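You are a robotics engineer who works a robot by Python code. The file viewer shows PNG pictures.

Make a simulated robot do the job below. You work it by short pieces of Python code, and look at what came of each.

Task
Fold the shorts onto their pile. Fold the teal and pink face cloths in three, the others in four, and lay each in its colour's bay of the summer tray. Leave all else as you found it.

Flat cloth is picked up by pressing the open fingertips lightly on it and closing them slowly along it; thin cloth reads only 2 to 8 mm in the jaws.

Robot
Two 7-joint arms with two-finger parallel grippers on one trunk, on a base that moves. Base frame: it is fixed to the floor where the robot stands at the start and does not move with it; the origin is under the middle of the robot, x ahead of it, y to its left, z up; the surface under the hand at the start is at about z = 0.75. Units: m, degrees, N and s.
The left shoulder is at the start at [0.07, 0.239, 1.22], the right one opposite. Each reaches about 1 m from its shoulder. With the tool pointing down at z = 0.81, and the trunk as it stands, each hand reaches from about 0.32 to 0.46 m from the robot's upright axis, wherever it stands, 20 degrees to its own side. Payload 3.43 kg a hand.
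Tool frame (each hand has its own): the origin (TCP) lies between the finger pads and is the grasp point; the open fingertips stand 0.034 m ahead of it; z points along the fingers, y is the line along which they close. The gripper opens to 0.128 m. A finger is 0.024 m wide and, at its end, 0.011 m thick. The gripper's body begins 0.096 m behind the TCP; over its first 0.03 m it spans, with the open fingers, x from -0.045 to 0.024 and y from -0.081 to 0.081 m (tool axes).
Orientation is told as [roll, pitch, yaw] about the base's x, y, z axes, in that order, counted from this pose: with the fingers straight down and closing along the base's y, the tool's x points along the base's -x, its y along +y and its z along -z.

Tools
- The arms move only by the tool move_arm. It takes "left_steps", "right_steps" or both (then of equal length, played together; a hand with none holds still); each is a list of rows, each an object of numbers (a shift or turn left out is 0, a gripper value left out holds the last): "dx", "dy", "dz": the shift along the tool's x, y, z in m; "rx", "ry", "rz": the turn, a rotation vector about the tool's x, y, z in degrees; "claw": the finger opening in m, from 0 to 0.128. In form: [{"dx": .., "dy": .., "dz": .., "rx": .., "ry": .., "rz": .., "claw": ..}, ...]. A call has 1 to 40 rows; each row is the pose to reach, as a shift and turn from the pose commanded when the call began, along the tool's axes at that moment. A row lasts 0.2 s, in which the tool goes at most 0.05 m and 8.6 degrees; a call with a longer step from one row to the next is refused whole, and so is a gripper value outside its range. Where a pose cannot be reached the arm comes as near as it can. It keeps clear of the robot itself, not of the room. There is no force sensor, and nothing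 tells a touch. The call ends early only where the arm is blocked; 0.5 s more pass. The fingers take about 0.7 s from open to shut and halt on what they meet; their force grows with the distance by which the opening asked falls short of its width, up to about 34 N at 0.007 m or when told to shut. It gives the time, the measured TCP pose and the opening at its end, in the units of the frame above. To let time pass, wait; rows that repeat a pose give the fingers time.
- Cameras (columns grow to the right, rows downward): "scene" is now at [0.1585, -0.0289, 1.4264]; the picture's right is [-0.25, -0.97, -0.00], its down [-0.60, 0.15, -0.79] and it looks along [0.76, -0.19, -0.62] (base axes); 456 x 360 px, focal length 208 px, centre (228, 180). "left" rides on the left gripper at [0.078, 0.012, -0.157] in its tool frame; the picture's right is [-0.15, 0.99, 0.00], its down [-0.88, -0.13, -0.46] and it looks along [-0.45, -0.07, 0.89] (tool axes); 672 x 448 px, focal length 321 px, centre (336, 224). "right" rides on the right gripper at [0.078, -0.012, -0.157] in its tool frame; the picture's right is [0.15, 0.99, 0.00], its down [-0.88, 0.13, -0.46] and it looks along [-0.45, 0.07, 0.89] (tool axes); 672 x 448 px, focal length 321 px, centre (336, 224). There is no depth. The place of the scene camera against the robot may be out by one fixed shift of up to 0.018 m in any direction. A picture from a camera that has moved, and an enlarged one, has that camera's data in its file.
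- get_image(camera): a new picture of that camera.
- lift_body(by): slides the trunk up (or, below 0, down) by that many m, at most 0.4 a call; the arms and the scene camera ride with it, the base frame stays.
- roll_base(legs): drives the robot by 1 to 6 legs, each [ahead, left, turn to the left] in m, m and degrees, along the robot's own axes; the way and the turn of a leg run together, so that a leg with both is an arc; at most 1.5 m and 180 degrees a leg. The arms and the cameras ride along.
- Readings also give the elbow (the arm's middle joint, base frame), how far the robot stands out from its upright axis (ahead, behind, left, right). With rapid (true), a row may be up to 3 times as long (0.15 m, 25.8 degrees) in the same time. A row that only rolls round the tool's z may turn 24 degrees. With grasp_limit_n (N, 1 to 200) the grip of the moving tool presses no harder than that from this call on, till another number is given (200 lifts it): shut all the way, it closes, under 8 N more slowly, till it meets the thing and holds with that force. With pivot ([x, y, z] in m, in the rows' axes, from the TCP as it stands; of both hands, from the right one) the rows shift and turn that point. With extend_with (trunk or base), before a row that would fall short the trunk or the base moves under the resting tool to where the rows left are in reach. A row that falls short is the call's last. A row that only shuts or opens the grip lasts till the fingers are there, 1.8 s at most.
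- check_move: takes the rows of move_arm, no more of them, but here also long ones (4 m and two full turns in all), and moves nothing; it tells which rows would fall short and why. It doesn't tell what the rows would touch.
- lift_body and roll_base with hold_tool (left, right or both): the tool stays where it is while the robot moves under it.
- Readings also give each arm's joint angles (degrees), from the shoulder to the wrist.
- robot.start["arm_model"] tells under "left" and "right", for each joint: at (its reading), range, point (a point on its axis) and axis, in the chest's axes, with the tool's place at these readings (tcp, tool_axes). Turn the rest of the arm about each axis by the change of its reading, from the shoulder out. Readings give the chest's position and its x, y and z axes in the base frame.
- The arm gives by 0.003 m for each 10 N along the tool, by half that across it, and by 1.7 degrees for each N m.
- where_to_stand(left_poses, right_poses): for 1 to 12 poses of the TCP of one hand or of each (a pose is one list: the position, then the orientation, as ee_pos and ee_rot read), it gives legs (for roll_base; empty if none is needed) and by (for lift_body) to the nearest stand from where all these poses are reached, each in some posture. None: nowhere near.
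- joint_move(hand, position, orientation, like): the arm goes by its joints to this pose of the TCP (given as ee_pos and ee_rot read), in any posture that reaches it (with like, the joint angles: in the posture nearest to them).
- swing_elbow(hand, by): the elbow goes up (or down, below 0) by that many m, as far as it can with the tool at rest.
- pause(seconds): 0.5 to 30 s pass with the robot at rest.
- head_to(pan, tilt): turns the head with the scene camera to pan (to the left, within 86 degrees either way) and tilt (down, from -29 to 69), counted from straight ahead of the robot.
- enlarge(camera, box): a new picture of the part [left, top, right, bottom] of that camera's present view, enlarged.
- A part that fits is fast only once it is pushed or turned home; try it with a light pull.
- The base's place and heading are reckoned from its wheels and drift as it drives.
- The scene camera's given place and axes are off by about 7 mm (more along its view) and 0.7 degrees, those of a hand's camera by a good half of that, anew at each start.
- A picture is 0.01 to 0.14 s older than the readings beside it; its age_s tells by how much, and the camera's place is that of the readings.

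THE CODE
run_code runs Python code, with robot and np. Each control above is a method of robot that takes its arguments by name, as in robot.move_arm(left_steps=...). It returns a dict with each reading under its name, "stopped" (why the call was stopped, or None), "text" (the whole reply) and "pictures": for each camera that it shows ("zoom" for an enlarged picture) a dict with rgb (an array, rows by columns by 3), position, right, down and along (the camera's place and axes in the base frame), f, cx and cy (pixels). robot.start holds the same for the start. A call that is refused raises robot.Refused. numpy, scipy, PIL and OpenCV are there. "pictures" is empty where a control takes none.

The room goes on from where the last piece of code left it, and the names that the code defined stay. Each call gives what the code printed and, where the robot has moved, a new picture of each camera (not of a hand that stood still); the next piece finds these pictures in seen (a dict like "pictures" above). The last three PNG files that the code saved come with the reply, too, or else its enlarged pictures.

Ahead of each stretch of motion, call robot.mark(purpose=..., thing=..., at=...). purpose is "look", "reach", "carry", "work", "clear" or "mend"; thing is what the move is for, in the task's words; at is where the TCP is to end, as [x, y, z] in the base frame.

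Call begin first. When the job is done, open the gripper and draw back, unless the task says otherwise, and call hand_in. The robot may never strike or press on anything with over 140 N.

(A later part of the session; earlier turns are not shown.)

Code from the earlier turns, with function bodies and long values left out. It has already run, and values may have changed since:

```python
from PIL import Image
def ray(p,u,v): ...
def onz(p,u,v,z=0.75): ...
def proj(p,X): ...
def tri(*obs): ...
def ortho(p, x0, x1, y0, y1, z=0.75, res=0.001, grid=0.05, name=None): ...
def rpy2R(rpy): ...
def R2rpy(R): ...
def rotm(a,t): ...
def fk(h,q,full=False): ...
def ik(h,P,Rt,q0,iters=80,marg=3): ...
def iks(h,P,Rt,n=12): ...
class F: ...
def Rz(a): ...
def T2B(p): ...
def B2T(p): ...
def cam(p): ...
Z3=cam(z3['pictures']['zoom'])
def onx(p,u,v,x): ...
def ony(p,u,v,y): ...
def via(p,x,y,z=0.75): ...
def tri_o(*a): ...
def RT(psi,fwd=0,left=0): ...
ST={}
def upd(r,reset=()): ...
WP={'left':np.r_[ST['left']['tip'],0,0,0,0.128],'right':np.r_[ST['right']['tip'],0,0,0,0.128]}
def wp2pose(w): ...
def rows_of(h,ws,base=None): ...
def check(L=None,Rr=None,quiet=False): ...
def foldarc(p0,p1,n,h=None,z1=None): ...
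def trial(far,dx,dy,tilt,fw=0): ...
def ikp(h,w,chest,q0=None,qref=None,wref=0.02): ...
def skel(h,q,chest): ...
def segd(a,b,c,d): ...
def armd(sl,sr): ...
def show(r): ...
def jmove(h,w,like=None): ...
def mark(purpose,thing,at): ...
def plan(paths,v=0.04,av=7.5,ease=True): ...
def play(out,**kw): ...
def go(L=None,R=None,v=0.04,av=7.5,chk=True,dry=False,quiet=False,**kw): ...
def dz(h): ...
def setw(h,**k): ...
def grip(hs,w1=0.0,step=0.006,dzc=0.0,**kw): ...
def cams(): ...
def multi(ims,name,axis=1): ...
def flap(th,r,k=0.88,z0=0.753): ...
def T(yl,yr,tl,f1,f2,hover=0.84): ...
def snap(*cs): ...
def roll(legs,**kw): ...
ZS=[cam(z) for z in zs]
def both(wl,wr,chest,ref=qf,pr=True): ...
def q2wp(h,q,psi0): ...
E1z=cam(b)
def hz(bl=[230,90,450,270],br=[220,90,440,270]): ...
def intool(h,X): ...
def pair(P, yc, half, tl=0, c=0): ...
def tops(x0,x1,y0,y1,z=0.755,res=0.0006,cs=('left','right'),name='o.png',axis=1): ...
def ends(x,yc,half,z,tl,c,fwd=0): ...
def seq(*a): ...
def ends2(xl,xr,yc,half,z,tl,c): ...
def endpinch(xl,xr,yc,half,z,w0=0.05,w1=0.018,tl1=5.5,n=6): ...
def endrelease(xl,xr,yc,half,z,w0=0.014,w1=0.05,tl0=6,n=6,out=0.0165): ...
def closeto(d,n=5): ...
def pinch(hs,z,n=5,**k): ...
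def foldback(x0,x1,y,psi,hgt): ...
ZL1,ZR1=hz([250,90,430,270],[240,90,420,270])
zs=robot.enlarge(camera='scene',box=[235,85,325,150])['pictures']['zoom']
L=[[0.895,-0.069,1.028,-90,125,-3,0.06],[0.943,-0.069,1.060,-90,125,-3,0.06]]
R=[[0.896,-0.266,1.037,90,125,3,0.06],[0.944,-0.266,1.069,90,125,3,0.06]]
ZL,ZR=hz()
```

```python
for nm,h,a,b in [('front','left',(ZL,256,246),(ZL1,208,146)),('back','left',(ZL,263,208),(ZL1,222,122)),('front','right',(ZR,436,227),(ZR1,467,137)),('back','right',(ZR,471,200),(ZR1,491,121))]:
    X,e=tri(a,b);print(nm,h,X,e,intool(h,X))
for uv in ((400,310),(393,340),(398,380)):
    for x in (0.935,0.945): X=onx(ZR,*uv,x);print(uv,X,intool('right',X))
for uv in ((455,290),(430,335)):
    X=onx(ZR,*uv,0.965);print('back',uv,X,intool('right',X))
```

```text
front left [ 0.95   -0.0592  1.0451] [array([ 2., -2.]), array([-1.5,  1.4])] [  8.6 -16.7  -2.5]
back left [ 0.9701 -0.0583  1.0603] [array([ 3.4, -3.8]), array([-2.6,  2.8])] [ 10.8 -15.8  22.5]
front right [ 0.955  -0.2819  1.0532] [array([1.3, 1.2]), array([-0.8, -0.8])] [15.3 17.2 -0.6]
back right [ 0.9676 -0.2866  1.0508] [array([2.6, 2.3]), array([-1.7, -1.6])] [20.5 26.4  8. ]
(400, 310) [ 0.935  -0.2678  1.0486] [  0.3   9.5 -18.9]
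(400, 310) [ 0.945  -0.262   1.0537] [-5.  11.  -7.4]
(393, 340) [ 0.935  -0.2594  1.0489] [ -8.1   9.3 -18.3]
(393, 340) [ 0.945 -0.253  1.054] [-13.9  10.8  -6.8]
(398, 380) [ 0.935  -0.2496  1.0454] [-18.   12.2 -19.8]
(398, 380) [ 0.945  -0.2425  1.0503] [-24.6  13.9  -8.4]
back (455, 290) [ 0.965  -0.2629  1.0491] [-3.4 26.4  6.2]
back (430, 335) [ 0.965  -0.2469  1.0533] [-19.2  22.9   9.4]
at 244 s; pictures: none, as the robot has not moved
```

```python
mark('work','purple face cloth',[0.915,-0.069,1.04])
ax=np.array([0.819,0,0.574])
out={}
for h,adv in(('left',0.001),('right',0.005)):
    rows=[]
    for c,a in ((0.05,0.0),(0.04,0.1),(0.032,0.7),(0.022,1.0),(0.01,1.0),(0,1.0)):
        w=WP[h].copy();w[:3]+=ax*adv*a+np.array([-0.574,0,0.819])*0.002*(0.06-c)/0.06;w[6]=c;rows.append(w)
    out[h]=np.array(rows)
r=play(out);show(r)
ZL,ZR=hz([250,120,420,240],[250,120,420,240])
```

```text
left tip [ 0.9431 -0.0683  1.0636] w 0.0025 q [58.6, -5.6, -107.3, 44.6, -62.5, -84.3, 43.0] el [0.54 0.17 1.09] dev [0.5 0.5 1.3]
right tip [ 0.9497 -0.2651  1.074 ] w 0.0033 q [66.5, 31.9, -116.7, 69.9, -65.0, -87.4, 57.8] el [ 0.54 -0.43  1.16] dev [2.8 0.8 0.5]
t 251.9 chest [0.124 0.001 1.319] hd 0.4 ["left joints allow a turn about the tool's z of: [220.0, -130.0]", "right joints allow a turn about the tool's z of: [110.0, -240.0]"]
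at 252 s; pictures: scene, right, left, z.png
```

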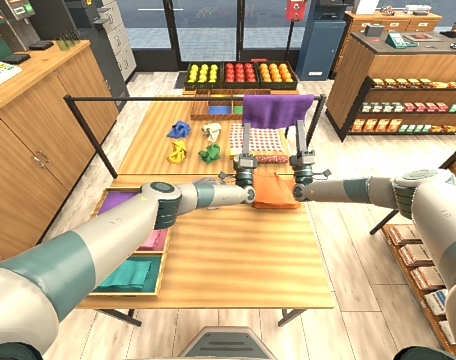

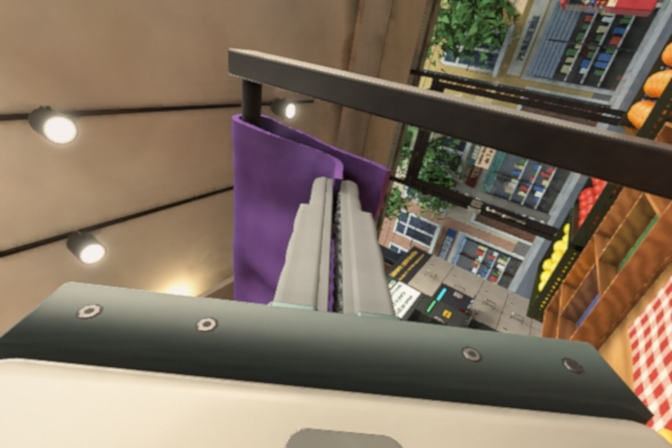

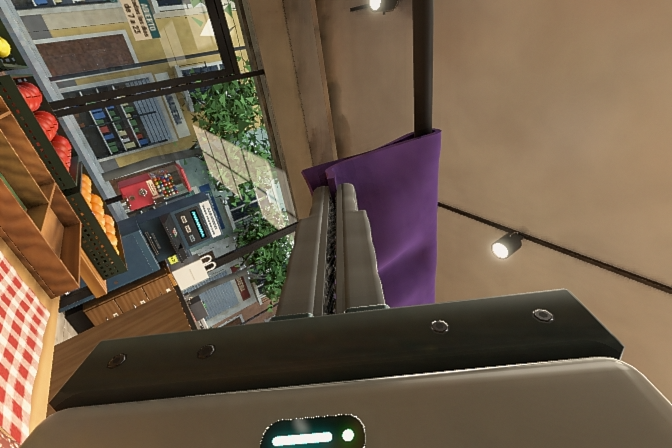

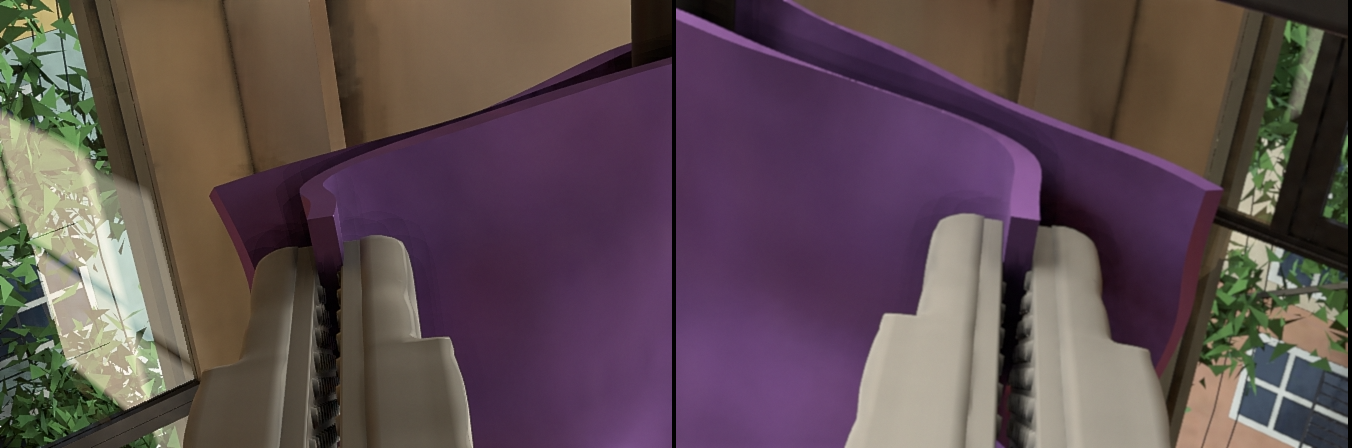

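```python
mark('carry','purple face cloth',[0.69,0.07,1.03])
r=go(*pair([(0.905,1.08,120),(0.85,1.088,112)],-0.1675,0.0995,3),v=0.014,quiet=True)
print(ST['left']['w'],ST['right']['w'])
yc=-0.03
if min(ST['left']['w'],ST['right']['w'])>0.0015:
    r=go(*pair([(0.785,1.09,92,-0.1675),(0.72,1.08,62,-0.15),(0.70,1.05,35,-0.08),(0.70,1.008,15,yc)],yc,0.1015),v=0.02)
```

```text
0.0025 0.0033
left tip [0.7    0.0724 1.0086] w 0.0026 q [77.2, 26.1, -81.7, 115.1, 65.2, -96.2, -4.8] el [0.57 0.4  1.24] dev [-0.2  0.8  0.6]
right tip [ 0.7012 -0.1322  1.0087] w 0.0033 q [96.2, 35.0, -105.9, 119.3, 72.6, -75.8, -1.9] el [ 0.56 -0.45  1.35] dev [ 1.1 -0.7  0.7]
t 259.8 chest [0.125 0.003 1.318] hd 0.4 ["left joints allow a turn about the tool's z of: [170.0, -190.0]", "right joints allow a turn about the tool's z of: [180.0, -170.0]"]
at 260 s; pictures: scene, right, left
```

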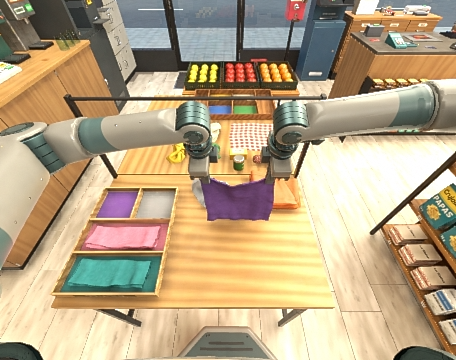

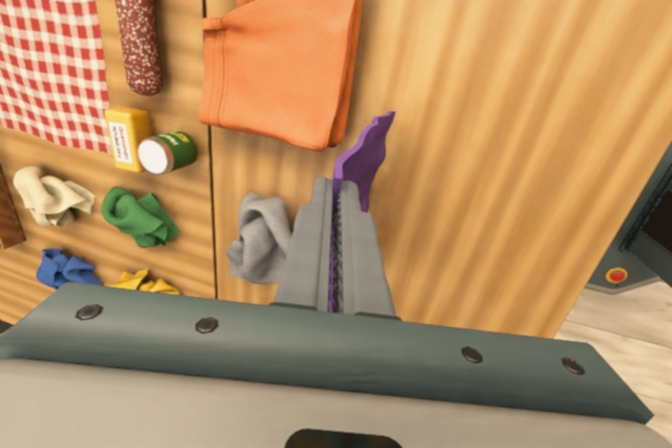

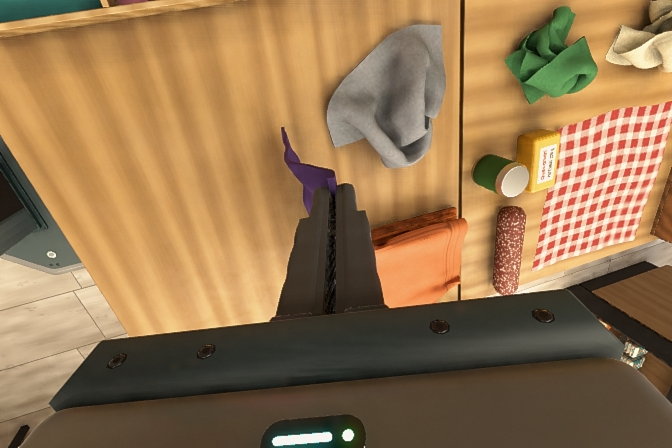

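```python
mark('work','purple face cloth',[0.49,0.076,0.91])
P=[(0.655,1.0,14,yc),(0.625,0.98,13,yc),(0.585,0.957,11,yc),(0.535,0.918,6,yc),(0.492,0.875,0,yc)]
P2=[(0.535,0.866,-12,yc),(0.595,0.828,-26,yc),(0.632,0.769,-38,yc)]
go(*pair(P+P2,yc,0.106),dry=True)
r=go(*pair(P,yc,0.106),v=0.014)
Cn=tops(0.42,0.72,-0.19,0.15)
```

```text
CHECK 13 every row is in reach
left tip [0.4916 0.0779 0.8742] w 0.0026 q [60.6, 27.2, -90.8, 131.3, 60.5, -96.4, 12.1] el [0.53 0.41 1.12] dev [-0.5  2.  -0.8]
right tip [ 0.4936 -0.1345  0.8755] w 0.0033 q [80.5, 34.7, -114.3, 135.8, 62.4, -75.8, 16.8] el [ 0.56 -0.45  1.24] dev [1.6 1.4 0.5]
t 265.6 chest [0.123 0.002 1.317] hd 0.4 ["left joints allow a turn about the tool's z of: [210.0, -170.0]", "right joints allow a turn about the tool's z of: [180.0, -210.0]"]
at 266 s; pictures: scene, right, left, o.png
```

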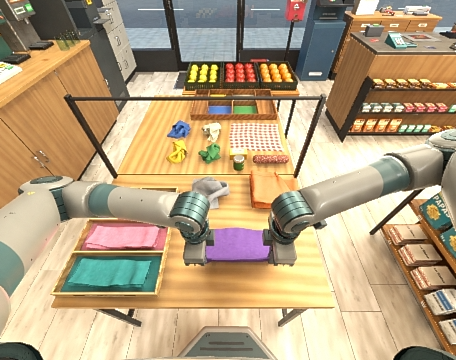

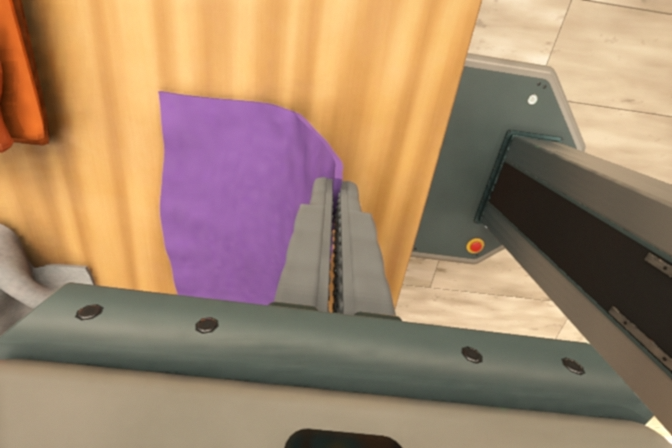

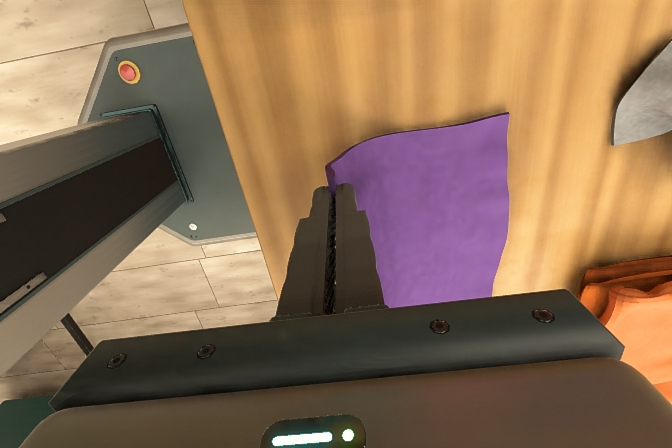

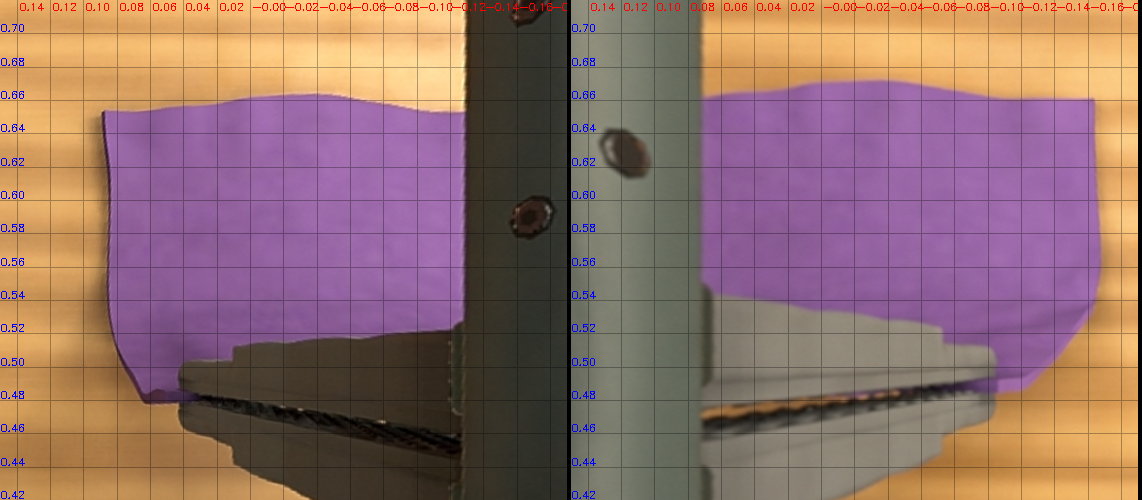

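```python
mark('work','purple face cloth',[0.67,0.071,0.795])
P2=[(0.545,0.868,-12),(0.612,0.83,-26),(0.645,0.788,-34),(0.654,0.768,-37)]
L=[[x,y,z,-90,f,0,0] for (x,z,f),y in zip(P2,(0.074,0.072,0.071,0.071))]
R=[[x+0.003,y,z,90,f,0,0] for (x,z,f),y in zip(P2,(-0.138,-0.141,-0.142,-0.142))]
r=go(L,R,v=0.014)
Cn=tops(0.48,0.72,-0.19,0.15,z=0.757)
ZL,ZR=hz([220,110,460,270],[220,110,460,270])
```

```text
left tip [0.6548 0.0721 0.7673] w 0.0026 q [60.1, 6.7, -84.9, 47.3, 90.8, -98.9, -49.4] el [0.56 0.26 1.11] dev [ 0.8  1.3 -0.7]
right tip [ 0.6589 -0.142   0.7678] w 0.0033 q [68.7, 15.4, -106.8, 53.6, 109.6, -88.6, -53.7] el [ 0.58 -0.31  1.16] dev [ 1.8  0.  -0.2]
t 270.1 chest [0.125 0.002 1.32 ] hd 0.4 ["left joints allow a turn about the tool's z of: [120.0, -220.0]", "right joints allow a turn about the tool's z of: [240.0, -110.0]"]
at 270 s; pictures: scene, right, left, o.png, z.png
```

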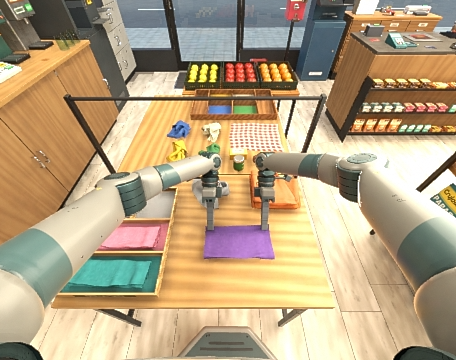

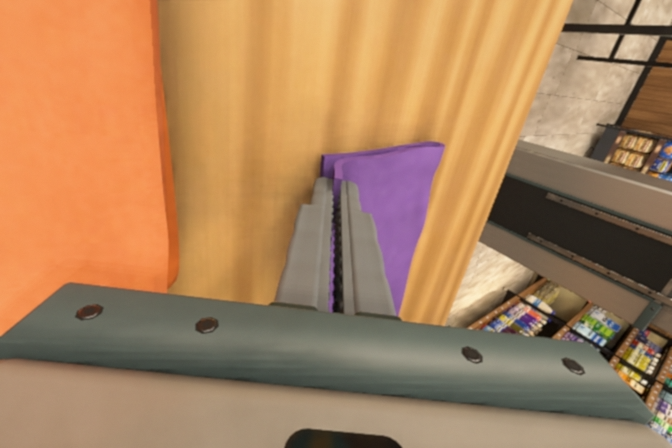

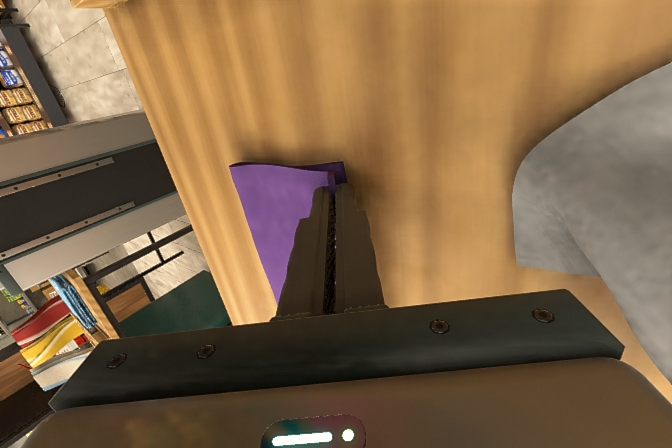

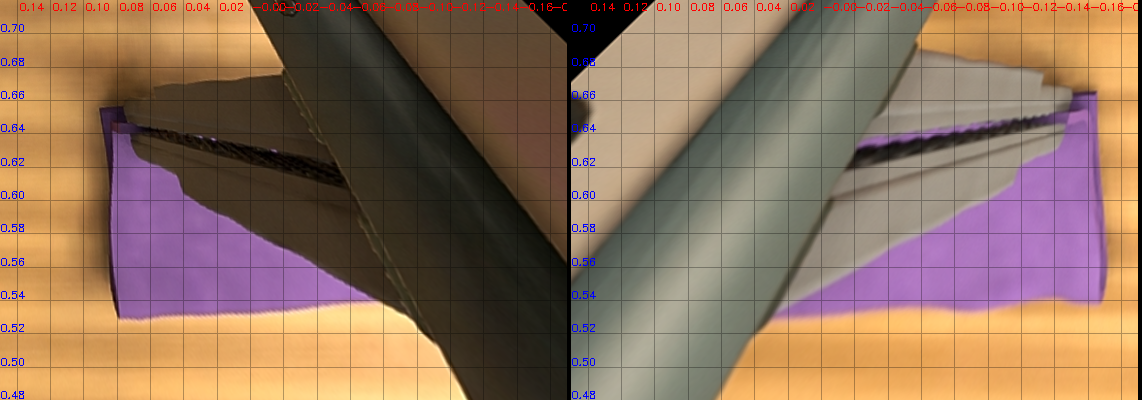

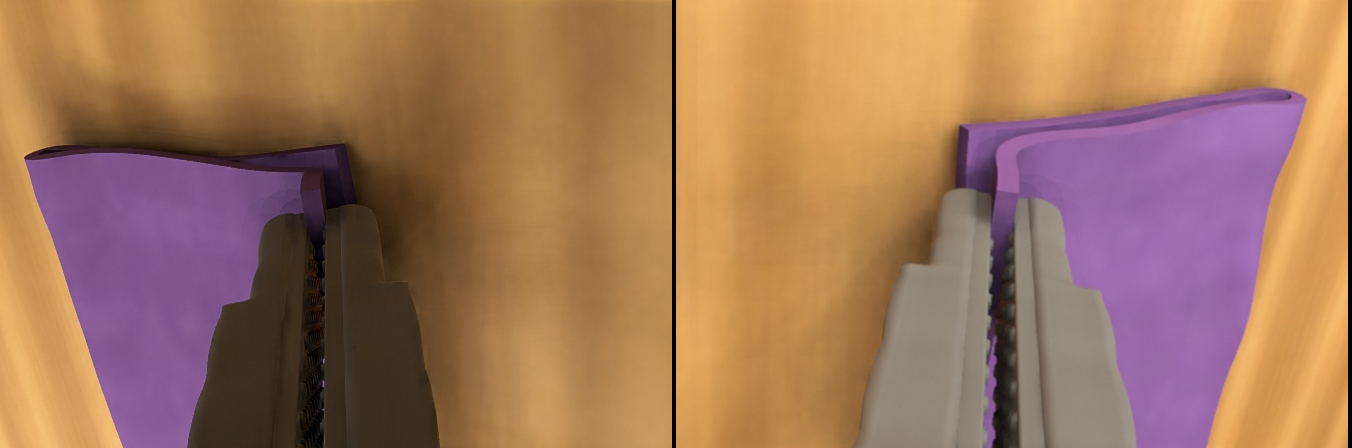

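```python
mark('clear','purple face cloth',[0.70,0.07,0.83])
P=[(0.656,0.772,-37,0.018),(0.673,0.778,-34,0.02),(0.69,0.80,-24,0.03)]
L=[[x,0.072,z,-90,f,0,c] for x,z,f,c in P];R=[[x+0.003,-0.142,z,90,f,0,c] for x,z,f,c in P]
r=go(L,R,v=[0.003,0.01,0.015],quiet=True)
mark('reach','purple face cloth',[0.60,-0.148,0.83])
L=[[0.655,-0.02,0.835,-55,-10,0,0.04],[0.602,-0.148,0.80,0,0,4,0.044]]
R=[[0.66,-0.26,0.86,80,-8,0,0.04],[0.62,-0.42,0.90,70,5,0,0.04]]
r=go(L,R,v=0.035)
Cn=tops(0.48,0.72,-0.19,0.15,z=0.757,cs=('left','scene'))
```

```text
left tip [ 0.6017 -0.1477  0.8015] w 0.0434 q [56.8, -6.0, -87.7, 80.4, 55.6, -93.9, 85.2] el [0.54 0.17 1.09] dev [-0.5  0.2  1.5]
right tip [ 0.6211 -0.4201  0.8995] w 0.0393 q [88.8, 70.5, -113.7, 116.2, 73.8, -64.7, -19.9] el [ 0.36 -0.63  1.3 ] dev [ 1.1 -0.2 -0.5]
t 276.8 chest [ 0.123 -0.     1.32 ] hd 0.4 ["left joints allow a turn about the tool's z of: [260.0, -110.0]", "right joints allow a turn about the tool's z of: [190.0, -150.0]"]
at 277 s; pictures: scene, right, left, o.png
```

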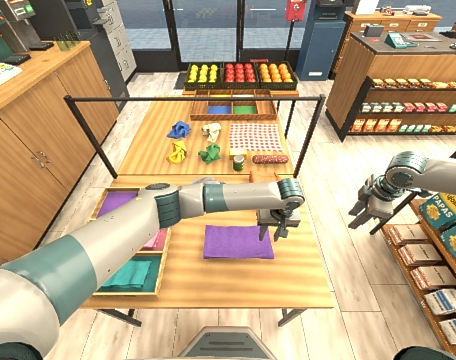

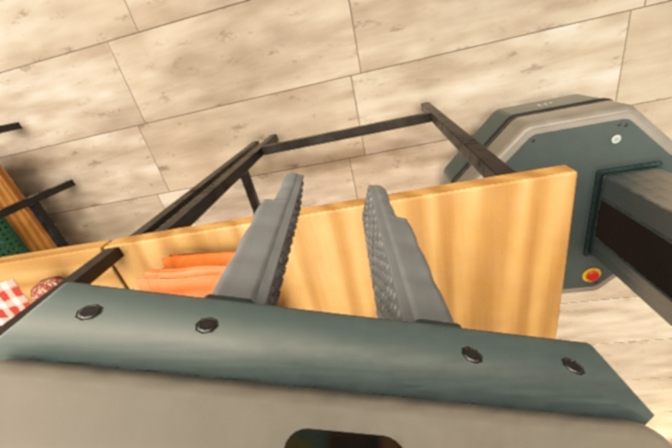

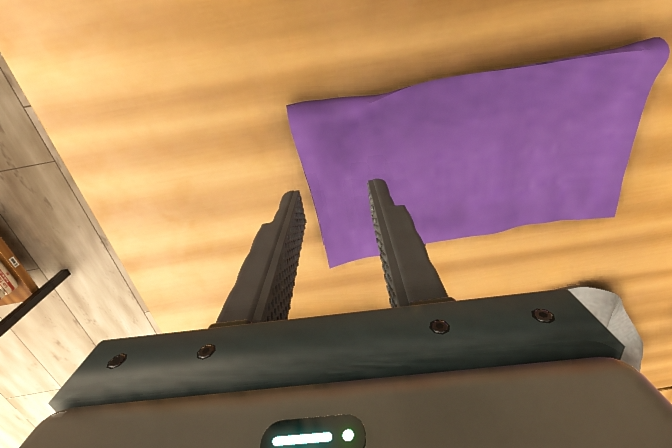

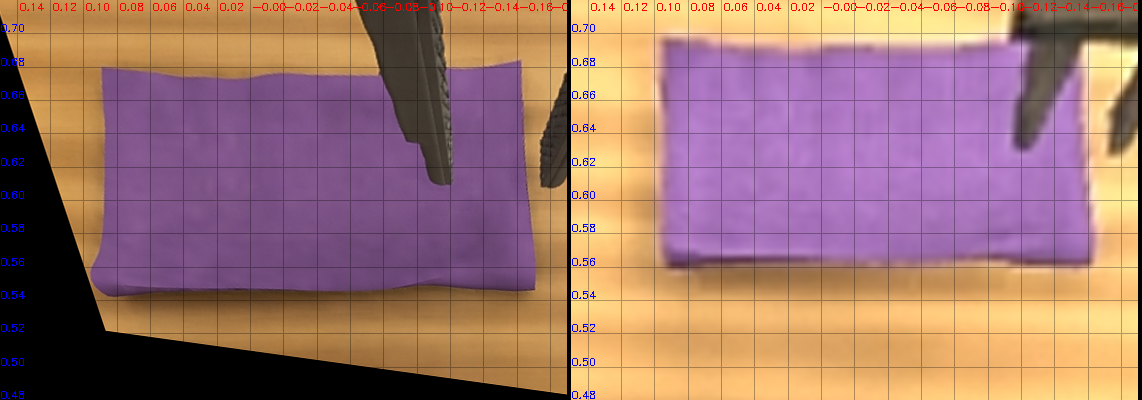

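```python
mark('reach','purple face cloth',[0.615,-0.15,0.785])
r=go([[0.614,-0.150,0.77,0,0,6,0.044],[0.614,-0.150,0.7515,0,0,6,0.044]],v=[0.014,0.007])
mark('work','purple face cloth',[0.615,-0.15,0.785])
r=pinch(['left'],0.7495,n=6,left=4)
a=robot.enlarge(camera='left',box=[230,70,480,300])
```

```text
left tip [ 0.6139 -0.1492  0.7534] w 0.0435 q [54.5, -8.8, -89.4, 70.1, 53.5, -89.8, 80.2] el [0.53 0.15 1.08] dev [-0.2  0.8  1.9]
right tip [ 0.6208 -0.4198  0.8997] w 0.0393 q [88.7, 70.4, -113.7, 116.1, 73.8, -64.7, -19.9] el [ 0.36 -0.63  1.3 ] dev [ 0.8  0.2 -0.3]
t 278.5 chest [ 0.123 -0.     1.32 ] hd 0.4 ["left joints allow a turn about the tool's z of: [260.0, -110.0]"]
left tip [ 0.6153 -0.1501  0.7547] w 0.0113 q [54.9, -7.8, -89.9, 71.6, 54.2, -88.5, 80.7] el [0.53 0.15 1.08] dev [ 1.2 -0.5  5.2]
right tip [ 0.6211 -0.4201  0.9001] w 0.0393 q [88.8, 70.5, -113.7, 116.0, 73.9, -64.7, -20.1] el [ 0.36 -0.63  1.3 ] dev [ 1.2 -0.2  0.1]
t 280.3 chest [0.122 0.    1.32 ] hd 0.4 ["left joints allow a turn about the tool's z of: [260.0, -110.0]"]
at 280 s; pictures: scene, left, 410_zoom.png
```

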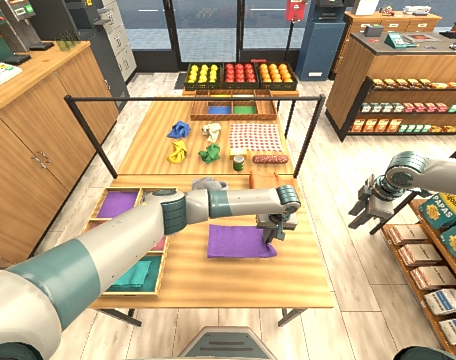

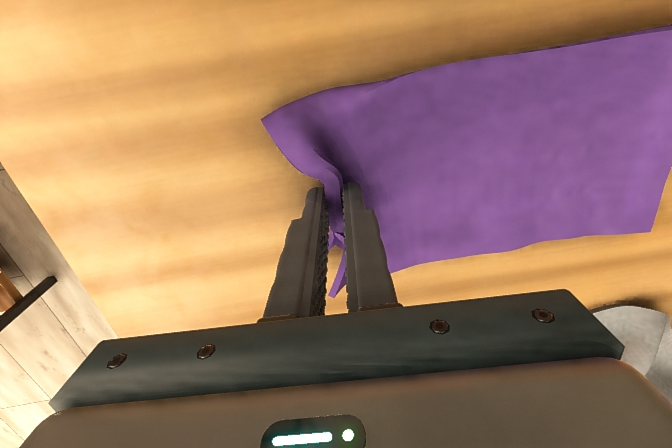

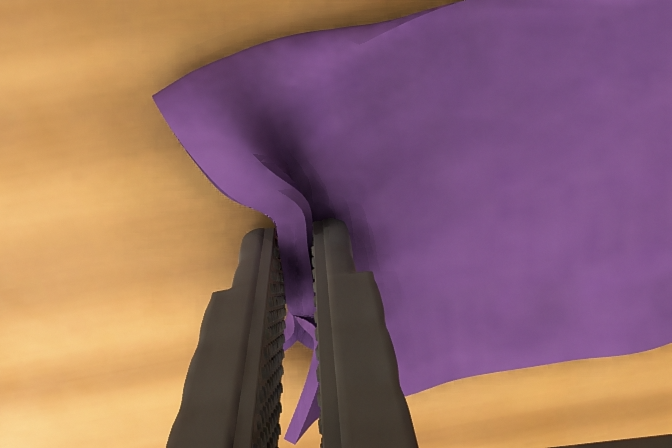

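```python
Cn=cams();print(onz(Cn['left'],651,232,0.757))
mark('work','purple face cloth',[0.615,0.06,0.80])
def sidefold(x,y0,y1,hgt,sg,psi=0,zend=0.779,x1=None):
    out=[];x1=x if x1 is None else x1
    for s,zz,f in ((0.04,0.38,2),(0.22,0.82,12),(0.5,1,24),(0.78,0.82,34),(0.94,0.52,40),(1,None,42)):
        out.append([x+(x1-x)*s,y0+(y1-y0)*s,zend if zz is None else 0.754+hgt*zz,psi,0,-sg*f,0])
    return out
Pf=sidefold(0.614,-0.15,0.036,0.088,1)
r=go(Pf[:5],v=0.014)
```

```text
[0.6828 0.0728 0.757 ]
left tip [0.615  0.0256 0.7989] w 0.0104 q [40.0, 37.1, -70.3, 103.6, 73.3, -52.2, 51.3] el [0.43 0.48 1.05] dev [ 0.9  0.8 -0.9]
right tip [ 0.6215 -0.4201  0.9   ] w 0.0393 q [90.1, 70.4, -115.4, 116.0, 74.1, -64.0, -20.1] el [ 0.37 -0.63  1.31] dev [ 1.5 -0.2  0. ]
t 284.8 chest [0.122 0.001 1.32 ] hd 0.4 ["left joints allow a turn about the tool's z of: [230.0, -160.0]"]
at 285 s; pictures: scene, left
```

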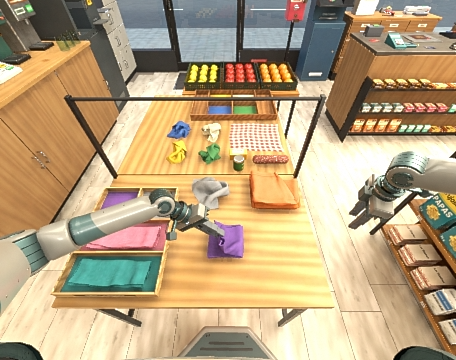

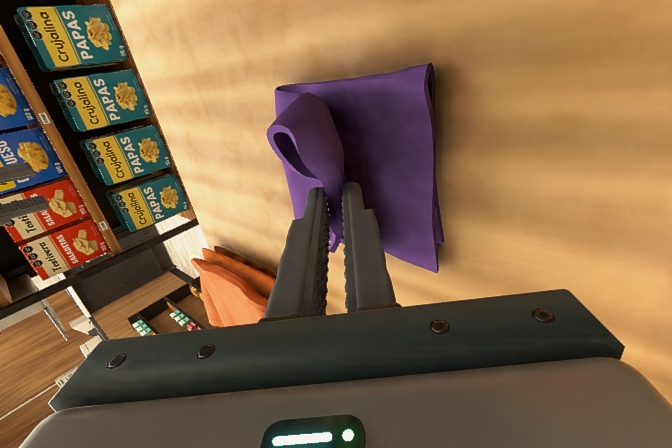

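```python
Cn=cams();print(onz(Cn['left'],432,65,0.76),onz(Cn['left'],438,272,0.757),onz(Cn['left'],443,243,0.753),onz(Cn['left'],275,87,0.76))
c0=robot.enlarge(camera='scene',box=[192,208,268,268])['pictures']['zoom']['rgb']
r=go([[0.614,0.038,0.777,0,0,-44,0]],v=0.009)
c=robot.enlarge(camera='scene',box=[192,208,268,268])['pictures']['zoom']['rgb']
multi([c0,c],'z.png')
```

```text
[0.5462 0.0737 0.76  ] [0.6823 0.0748 0.757 ] [0.6594 0.0768 0.753 ] [ 0.548  -0.0571  0.76  ]
left tip [0.6147 0.0387 0.7755] w 0.0104 q [37.5, 38.6, -70.3, 99.5, 80.1, -46.8, 41.4] el [0.41 0.49 1.05] dev [ 0.6  0.7 -1.5]
right tip [ 0.6215 -0.4199  0.9   ] w 0.0393 q [90.1, 70.5, -115.4, 116.0, 74.1, -64.0, -20.1] el [ 0.37 -0.63  1.31] dev [ 1.6 -0.   0. ]
t 286.4 chest [0.122 0.001 1.32 ] hd 0.4 ["left joints allow a turn about the tool's z of: [210.0, -130.0]"]
at 286 s; pictures: scene, left, z.png
```

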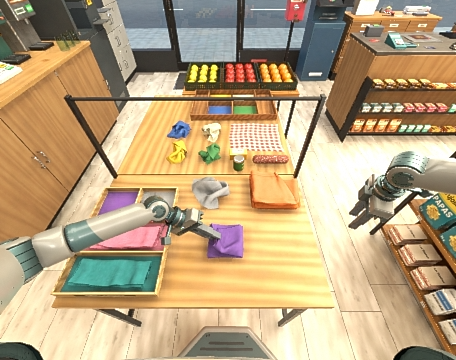

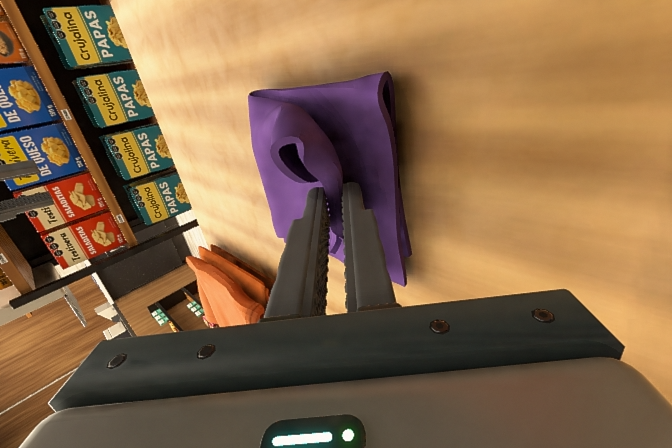

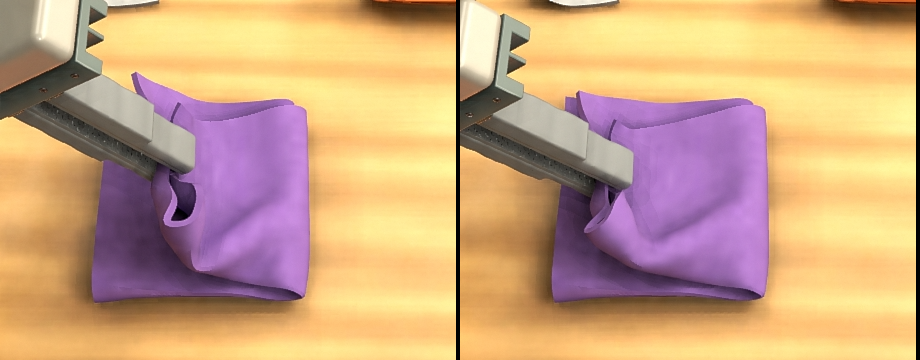

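```python
mark('clear','purple face cloth',[0.614,0.11,0.83])
r=go([[0.614,0.039,0.783,0,0,-46,0.028],[0.614,0.062,0.783,0,0,-46,0.028],[0.614,0.09,0.79,0,0,-40,0.03],[0.612,0.085,0.835,0,0,-22,0.05]],v=[0.002,0.009,0.012,0.02])
Cn=tops(0.50,0.72,-0.1,0.14,z=0.762,cs=('left','scene'),res=0.0005)
c=robot.enlarge(camera='scene',box=[192,208,268,268])['pictures']['zoom']['rgb'];multi([c],'z.png')
```

```text
left tip [0.6109 0.0863 0.8343] w 0.0504 q [49.2, 39.2, -74.0, 112.9, 65.3, -70.8, 67.1] el [0.46 0.49 1.1 ] dev [-1.3  1.3 -0.7]
right tip [ 0.6216 -0.4199  0.8999] w 0.0393 q [90.1, 70.5, -115.4, 116.0, 74.1, -64.0, -20.1] el [ 0.37 -0.63  1.31] dev [ 1.7  0.  -0.1]
t 289.3 chest [0.122 0.001 1.32 ] hd 0.4 ["left joints allow a turn about the tool's z of: [250.0, -140.0]"]
at 289 s; pictures: scene, left, o.png, z.png
```

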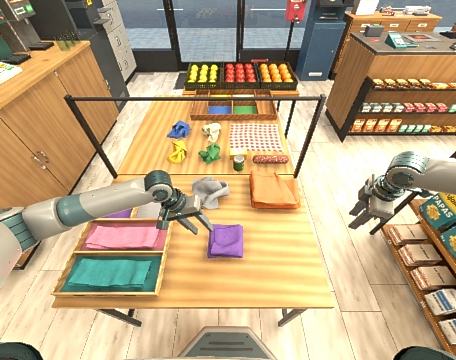

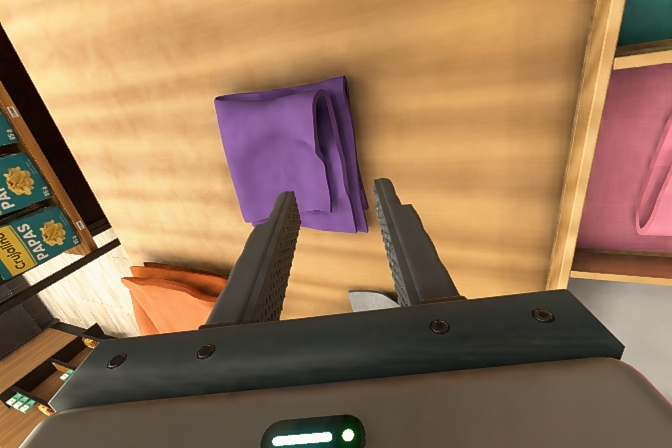

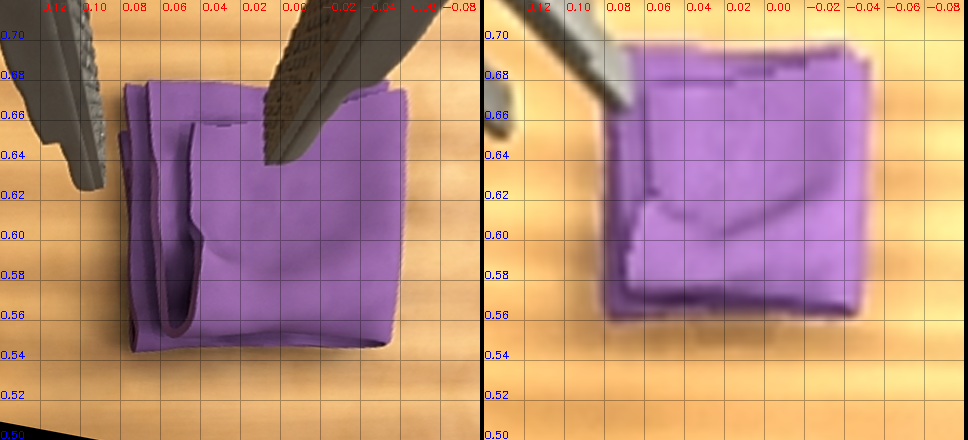

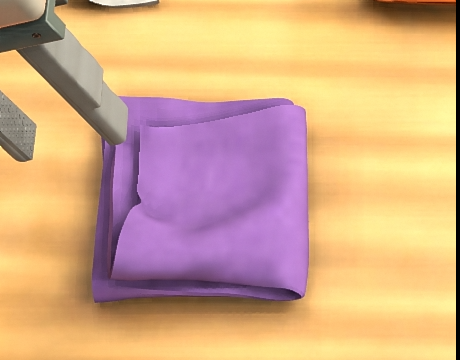

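```python
mark('reach','purple face cloth',[0.612,0.006,0.795])
go([[0.612,0.006,0.76,0,0,0,0.064],[0.612,0.006,0.84,0,0,0,0],[0.764,0.478,0.84,0,0,0,0],[0.764,0.478,0.77,0,0,0,0]],dry=True)
r=go([[0.612,0.02,0.812,0,0,-4,0.064],[0.612,0.006,0.782,0,0,0,0.064],[0.612,0.006,0.7585,0,0,0,0.064]],v=[0.025,0.014,0.007])
```

```text
CHECK 26 every row is in reach
left tip [0.6127 0.0062 0.7632] w 0.0634 q [52.8, 16.1, -85.8, 96.7, 53.5, -87.5, 79.6] el [0.52 0.33 1.07] dev [0.6 0.2 4.7]
right tip [ 0.621  -0.42    0.9003] w 0.0393 q [90.1, 70.4, -115.4, 116.0, 74.1, -64.1, -20.0] el [ 0.37 -0.63  1.31] dev [ 1.  -0.1  0.3]
t 291.6 chest [0.122 0.001 1.32 ] hd 0.4 ["left joints allow a turn about the tool's z of: [270.0, -140.0]"]
at 292 s; pictures: scene, left
```

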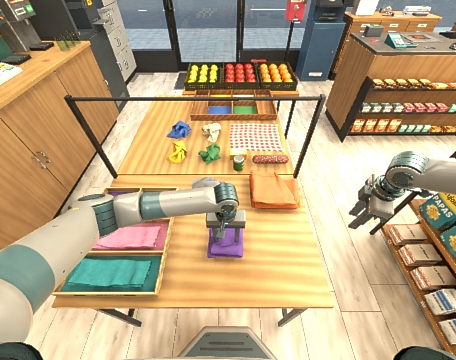

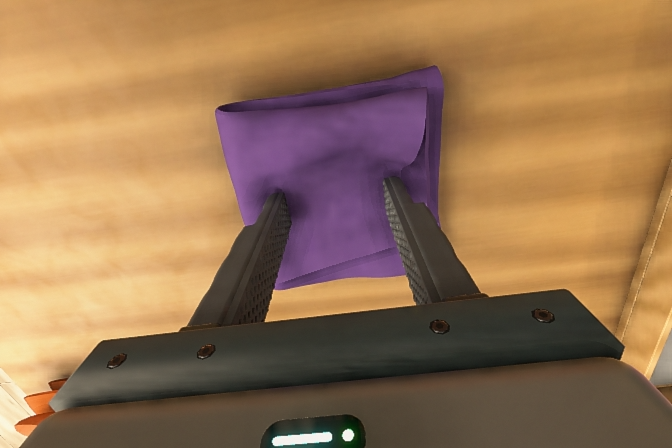

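```python
mark('work','purple face cloth',[0.612,0.006,0.795])
r=pinch(['left'],0.7595,n=8)
a=snap('left')['left']['rgb']
mark('carry','purple face cloth',[0.764,0.478,0.80])
r=go([[0.614,0.01,0.81,0,0,0,0]],v=0.012)
c=robot.enlarge(camera='scene',box=[190,200,266,260])['pictures']['zoom']['rgb'];multi([a,c],'z.png')
```

```text
left tip [0.613  0.0057 0.7632] w 0.0151 q [52.7, 16.1, -85.8, 96.9, 53.3, -87.5, 79.7] el [0.52 0.33 1.07] dev [ 0.8 -0.2  3.7]
right tip [ 0.6214 -0.4201  0.9   ] w 0.0393 q [90.2, 70.4, -115.4, 116.0, 74.1, -64.1, -20.0] el [ 0.37 -0.63  1.31] dev [ 1.4 -0.2  0. ]
t 294.4 chest [0.122 0.001 1.32 ] hd 0.4 ["left joints allow a turn about the tool's z of: [270.0, -140.0]"]
left tip [0.6131 0.0104 0.8102] w 0.0148 q [56.1, 17.3, -84.2, 102.1, 57.0, -91.7, 82.0] el [0.53 0.34 1.09] dev [-1.   0.4  0.2]
right tip [ 0.6216 -0.4201  0.9   ] w 0.0393 q [90.2, 70.5, -115.4, 116.2, 74.1, -64.2, -20.0] el [ 0.37 -0.63  1.31] dev [ 1.6 -0.2  0. ]
t 297.1 chest [0.123 0.001 1.318] hd 0.4 ["left joints allow a turn about the tool's z of: [270.0, -110.0]"]
at 298 s; pictures: scene, left, z.png
```

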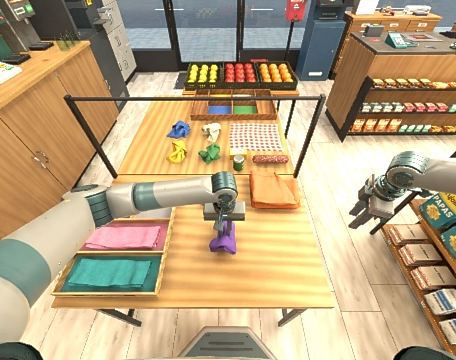

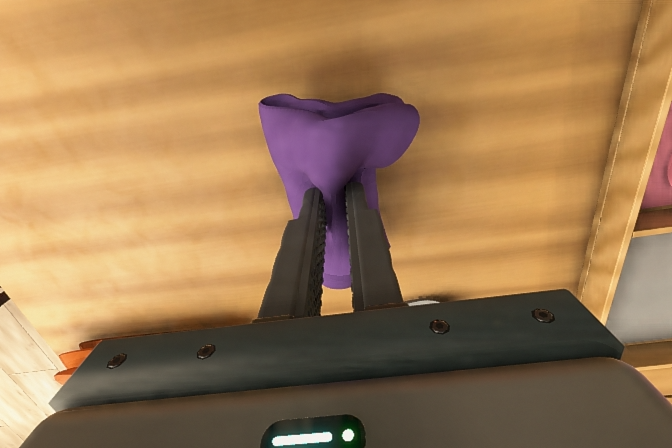

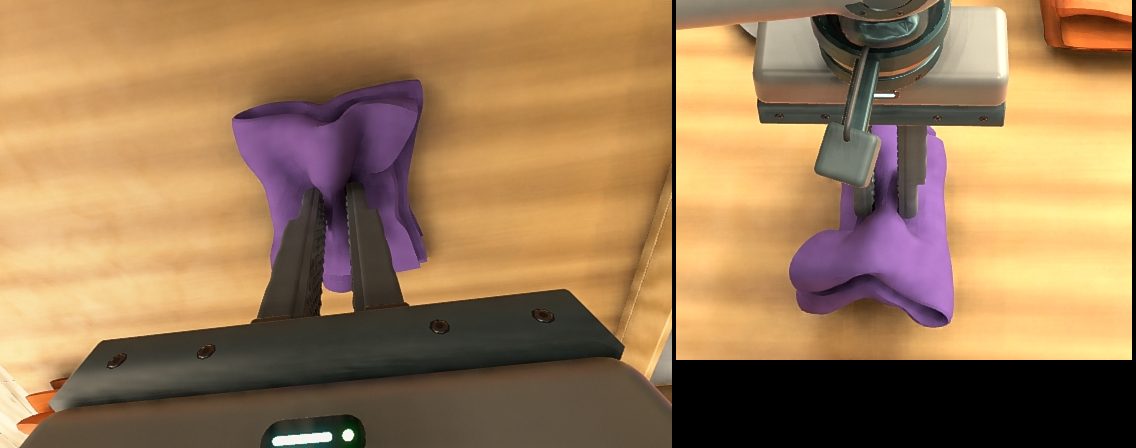

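```python
r=go([[0.62,0.05,0.85,0,0,0,0],[0.68,0.30,0.865,0,0,0,0],[0.762,0.485,0.845,0,0,0,0]],v=[0.02,0.03,0.025])
Cn=tops(0.64,0.9,0.3,0.62,z=0.76,cs=('left','scene'),res=0.0005)
multi([ortho(Cn[c],0.64,0.9,0.3,0.62,z=0.787,res=0.0005,grid=0.02) for c in('left','scene')],'o2.png')
```

```text
left tip [0.7617 0.4863 0.8461] w 0.0148 q [61.5, 52.9, -74.1, 74.1, 75.6, -78.0, 19.8] el [0.44 0.57 1.2 ] dev [-0.5  1.3  1.1]
right tip [ 0.6219 -0.4187  0.8989] w 0.0393 q [90.1, 70.5, -115.4, 116.0, 74.1, -64.0, -20.1] el [ 0.37 -0.63  1.31] dev [ 1.9  1.3 -1.1]
t 307.3 chest [0.125 0.004 1.319] hd 0.4 ["left joints allow a turn about the tool's z of: [190.0, -150.0]"]
at 307 s; pictures: scene, left, o.png, o2.png
```

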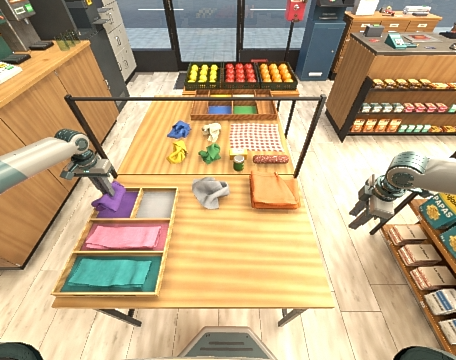

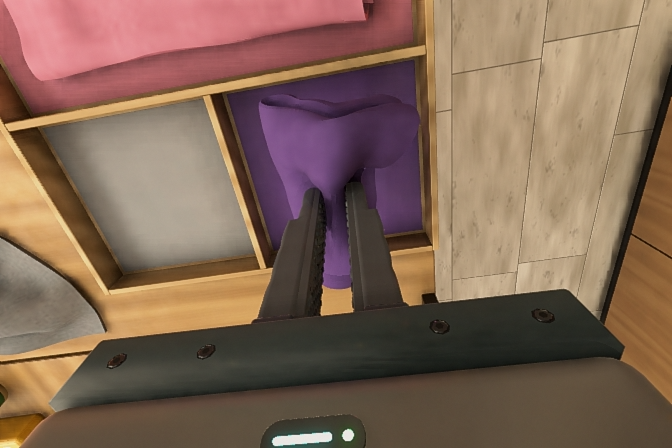

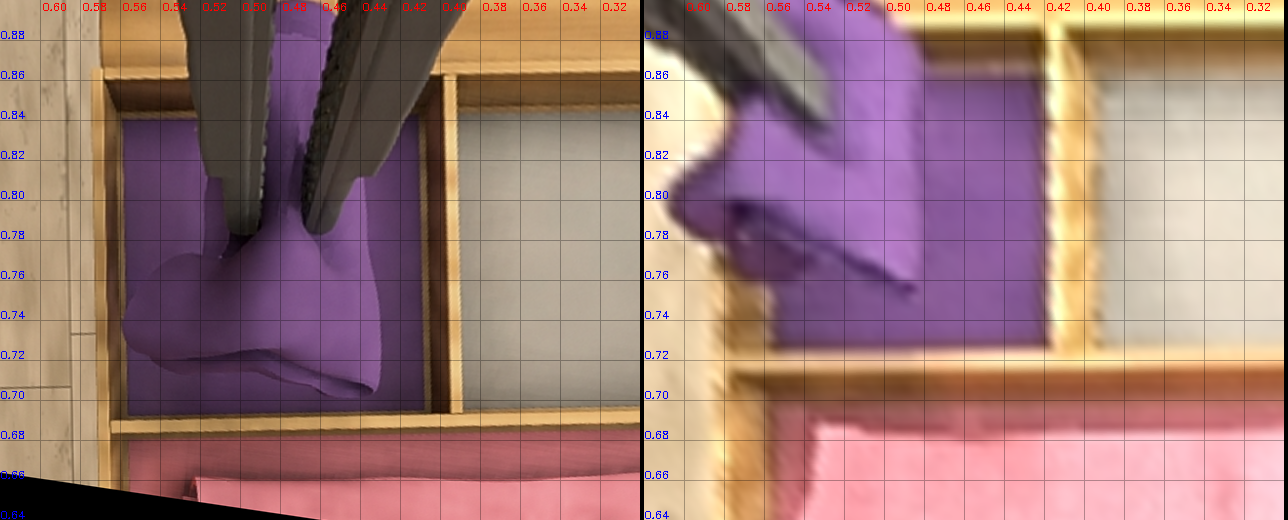

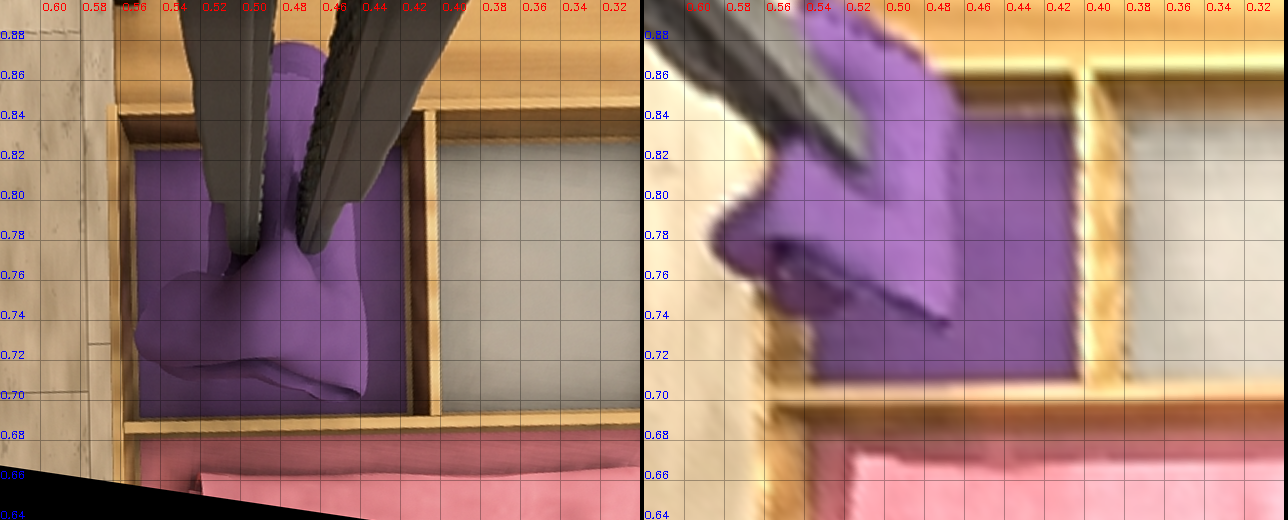

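```python
r=go([[0.766,0.492,0.812,0,0,0,0],[0.766,0.480,0.796,0,0,0,0],[0.766,0.470,0.788,0,0,0,0],[0.766,0.478,0.779,0,0,0,0],[0.766,0.480,0.771,0,0,0,0]],v=[0.012,0.007,0.006,0.006,0.005])
a=robot.enlarge(camera='left',box=[210,50,460,320])['pictures']['zoom']['rgb']
c=robot.enlarge(camera='scene',box=[80,175,156,235])['pictures']['zoom']['rgb'];multi([a,c],'z.png')
```

```text
left tip [0.7696 0.4783 0.776 ] w 0.0146 q [57.8, 48.2, -76.0, 65.7, 75.0, -71.1, 16.8] el [0.45 0.54 1.16] dev [ 3.3 -1.5  5. ]
right tip [ 0.6209 -0.4211  0.8997] w 0.0393 q [90.2, 70.5, -115.4, 116.0, 74.2, -64.0, -20.1] el [ 0.37 -0.63  1.31] dev [ 1.  -1.1 -0.3]
t 310.4 chest [0.122 0.001 1.319] hd 0.4 ["left joints allow a turn about the tool's z of: [190.0, -160.0]"]
at 310 s; pictures: scene, left, z.png
```

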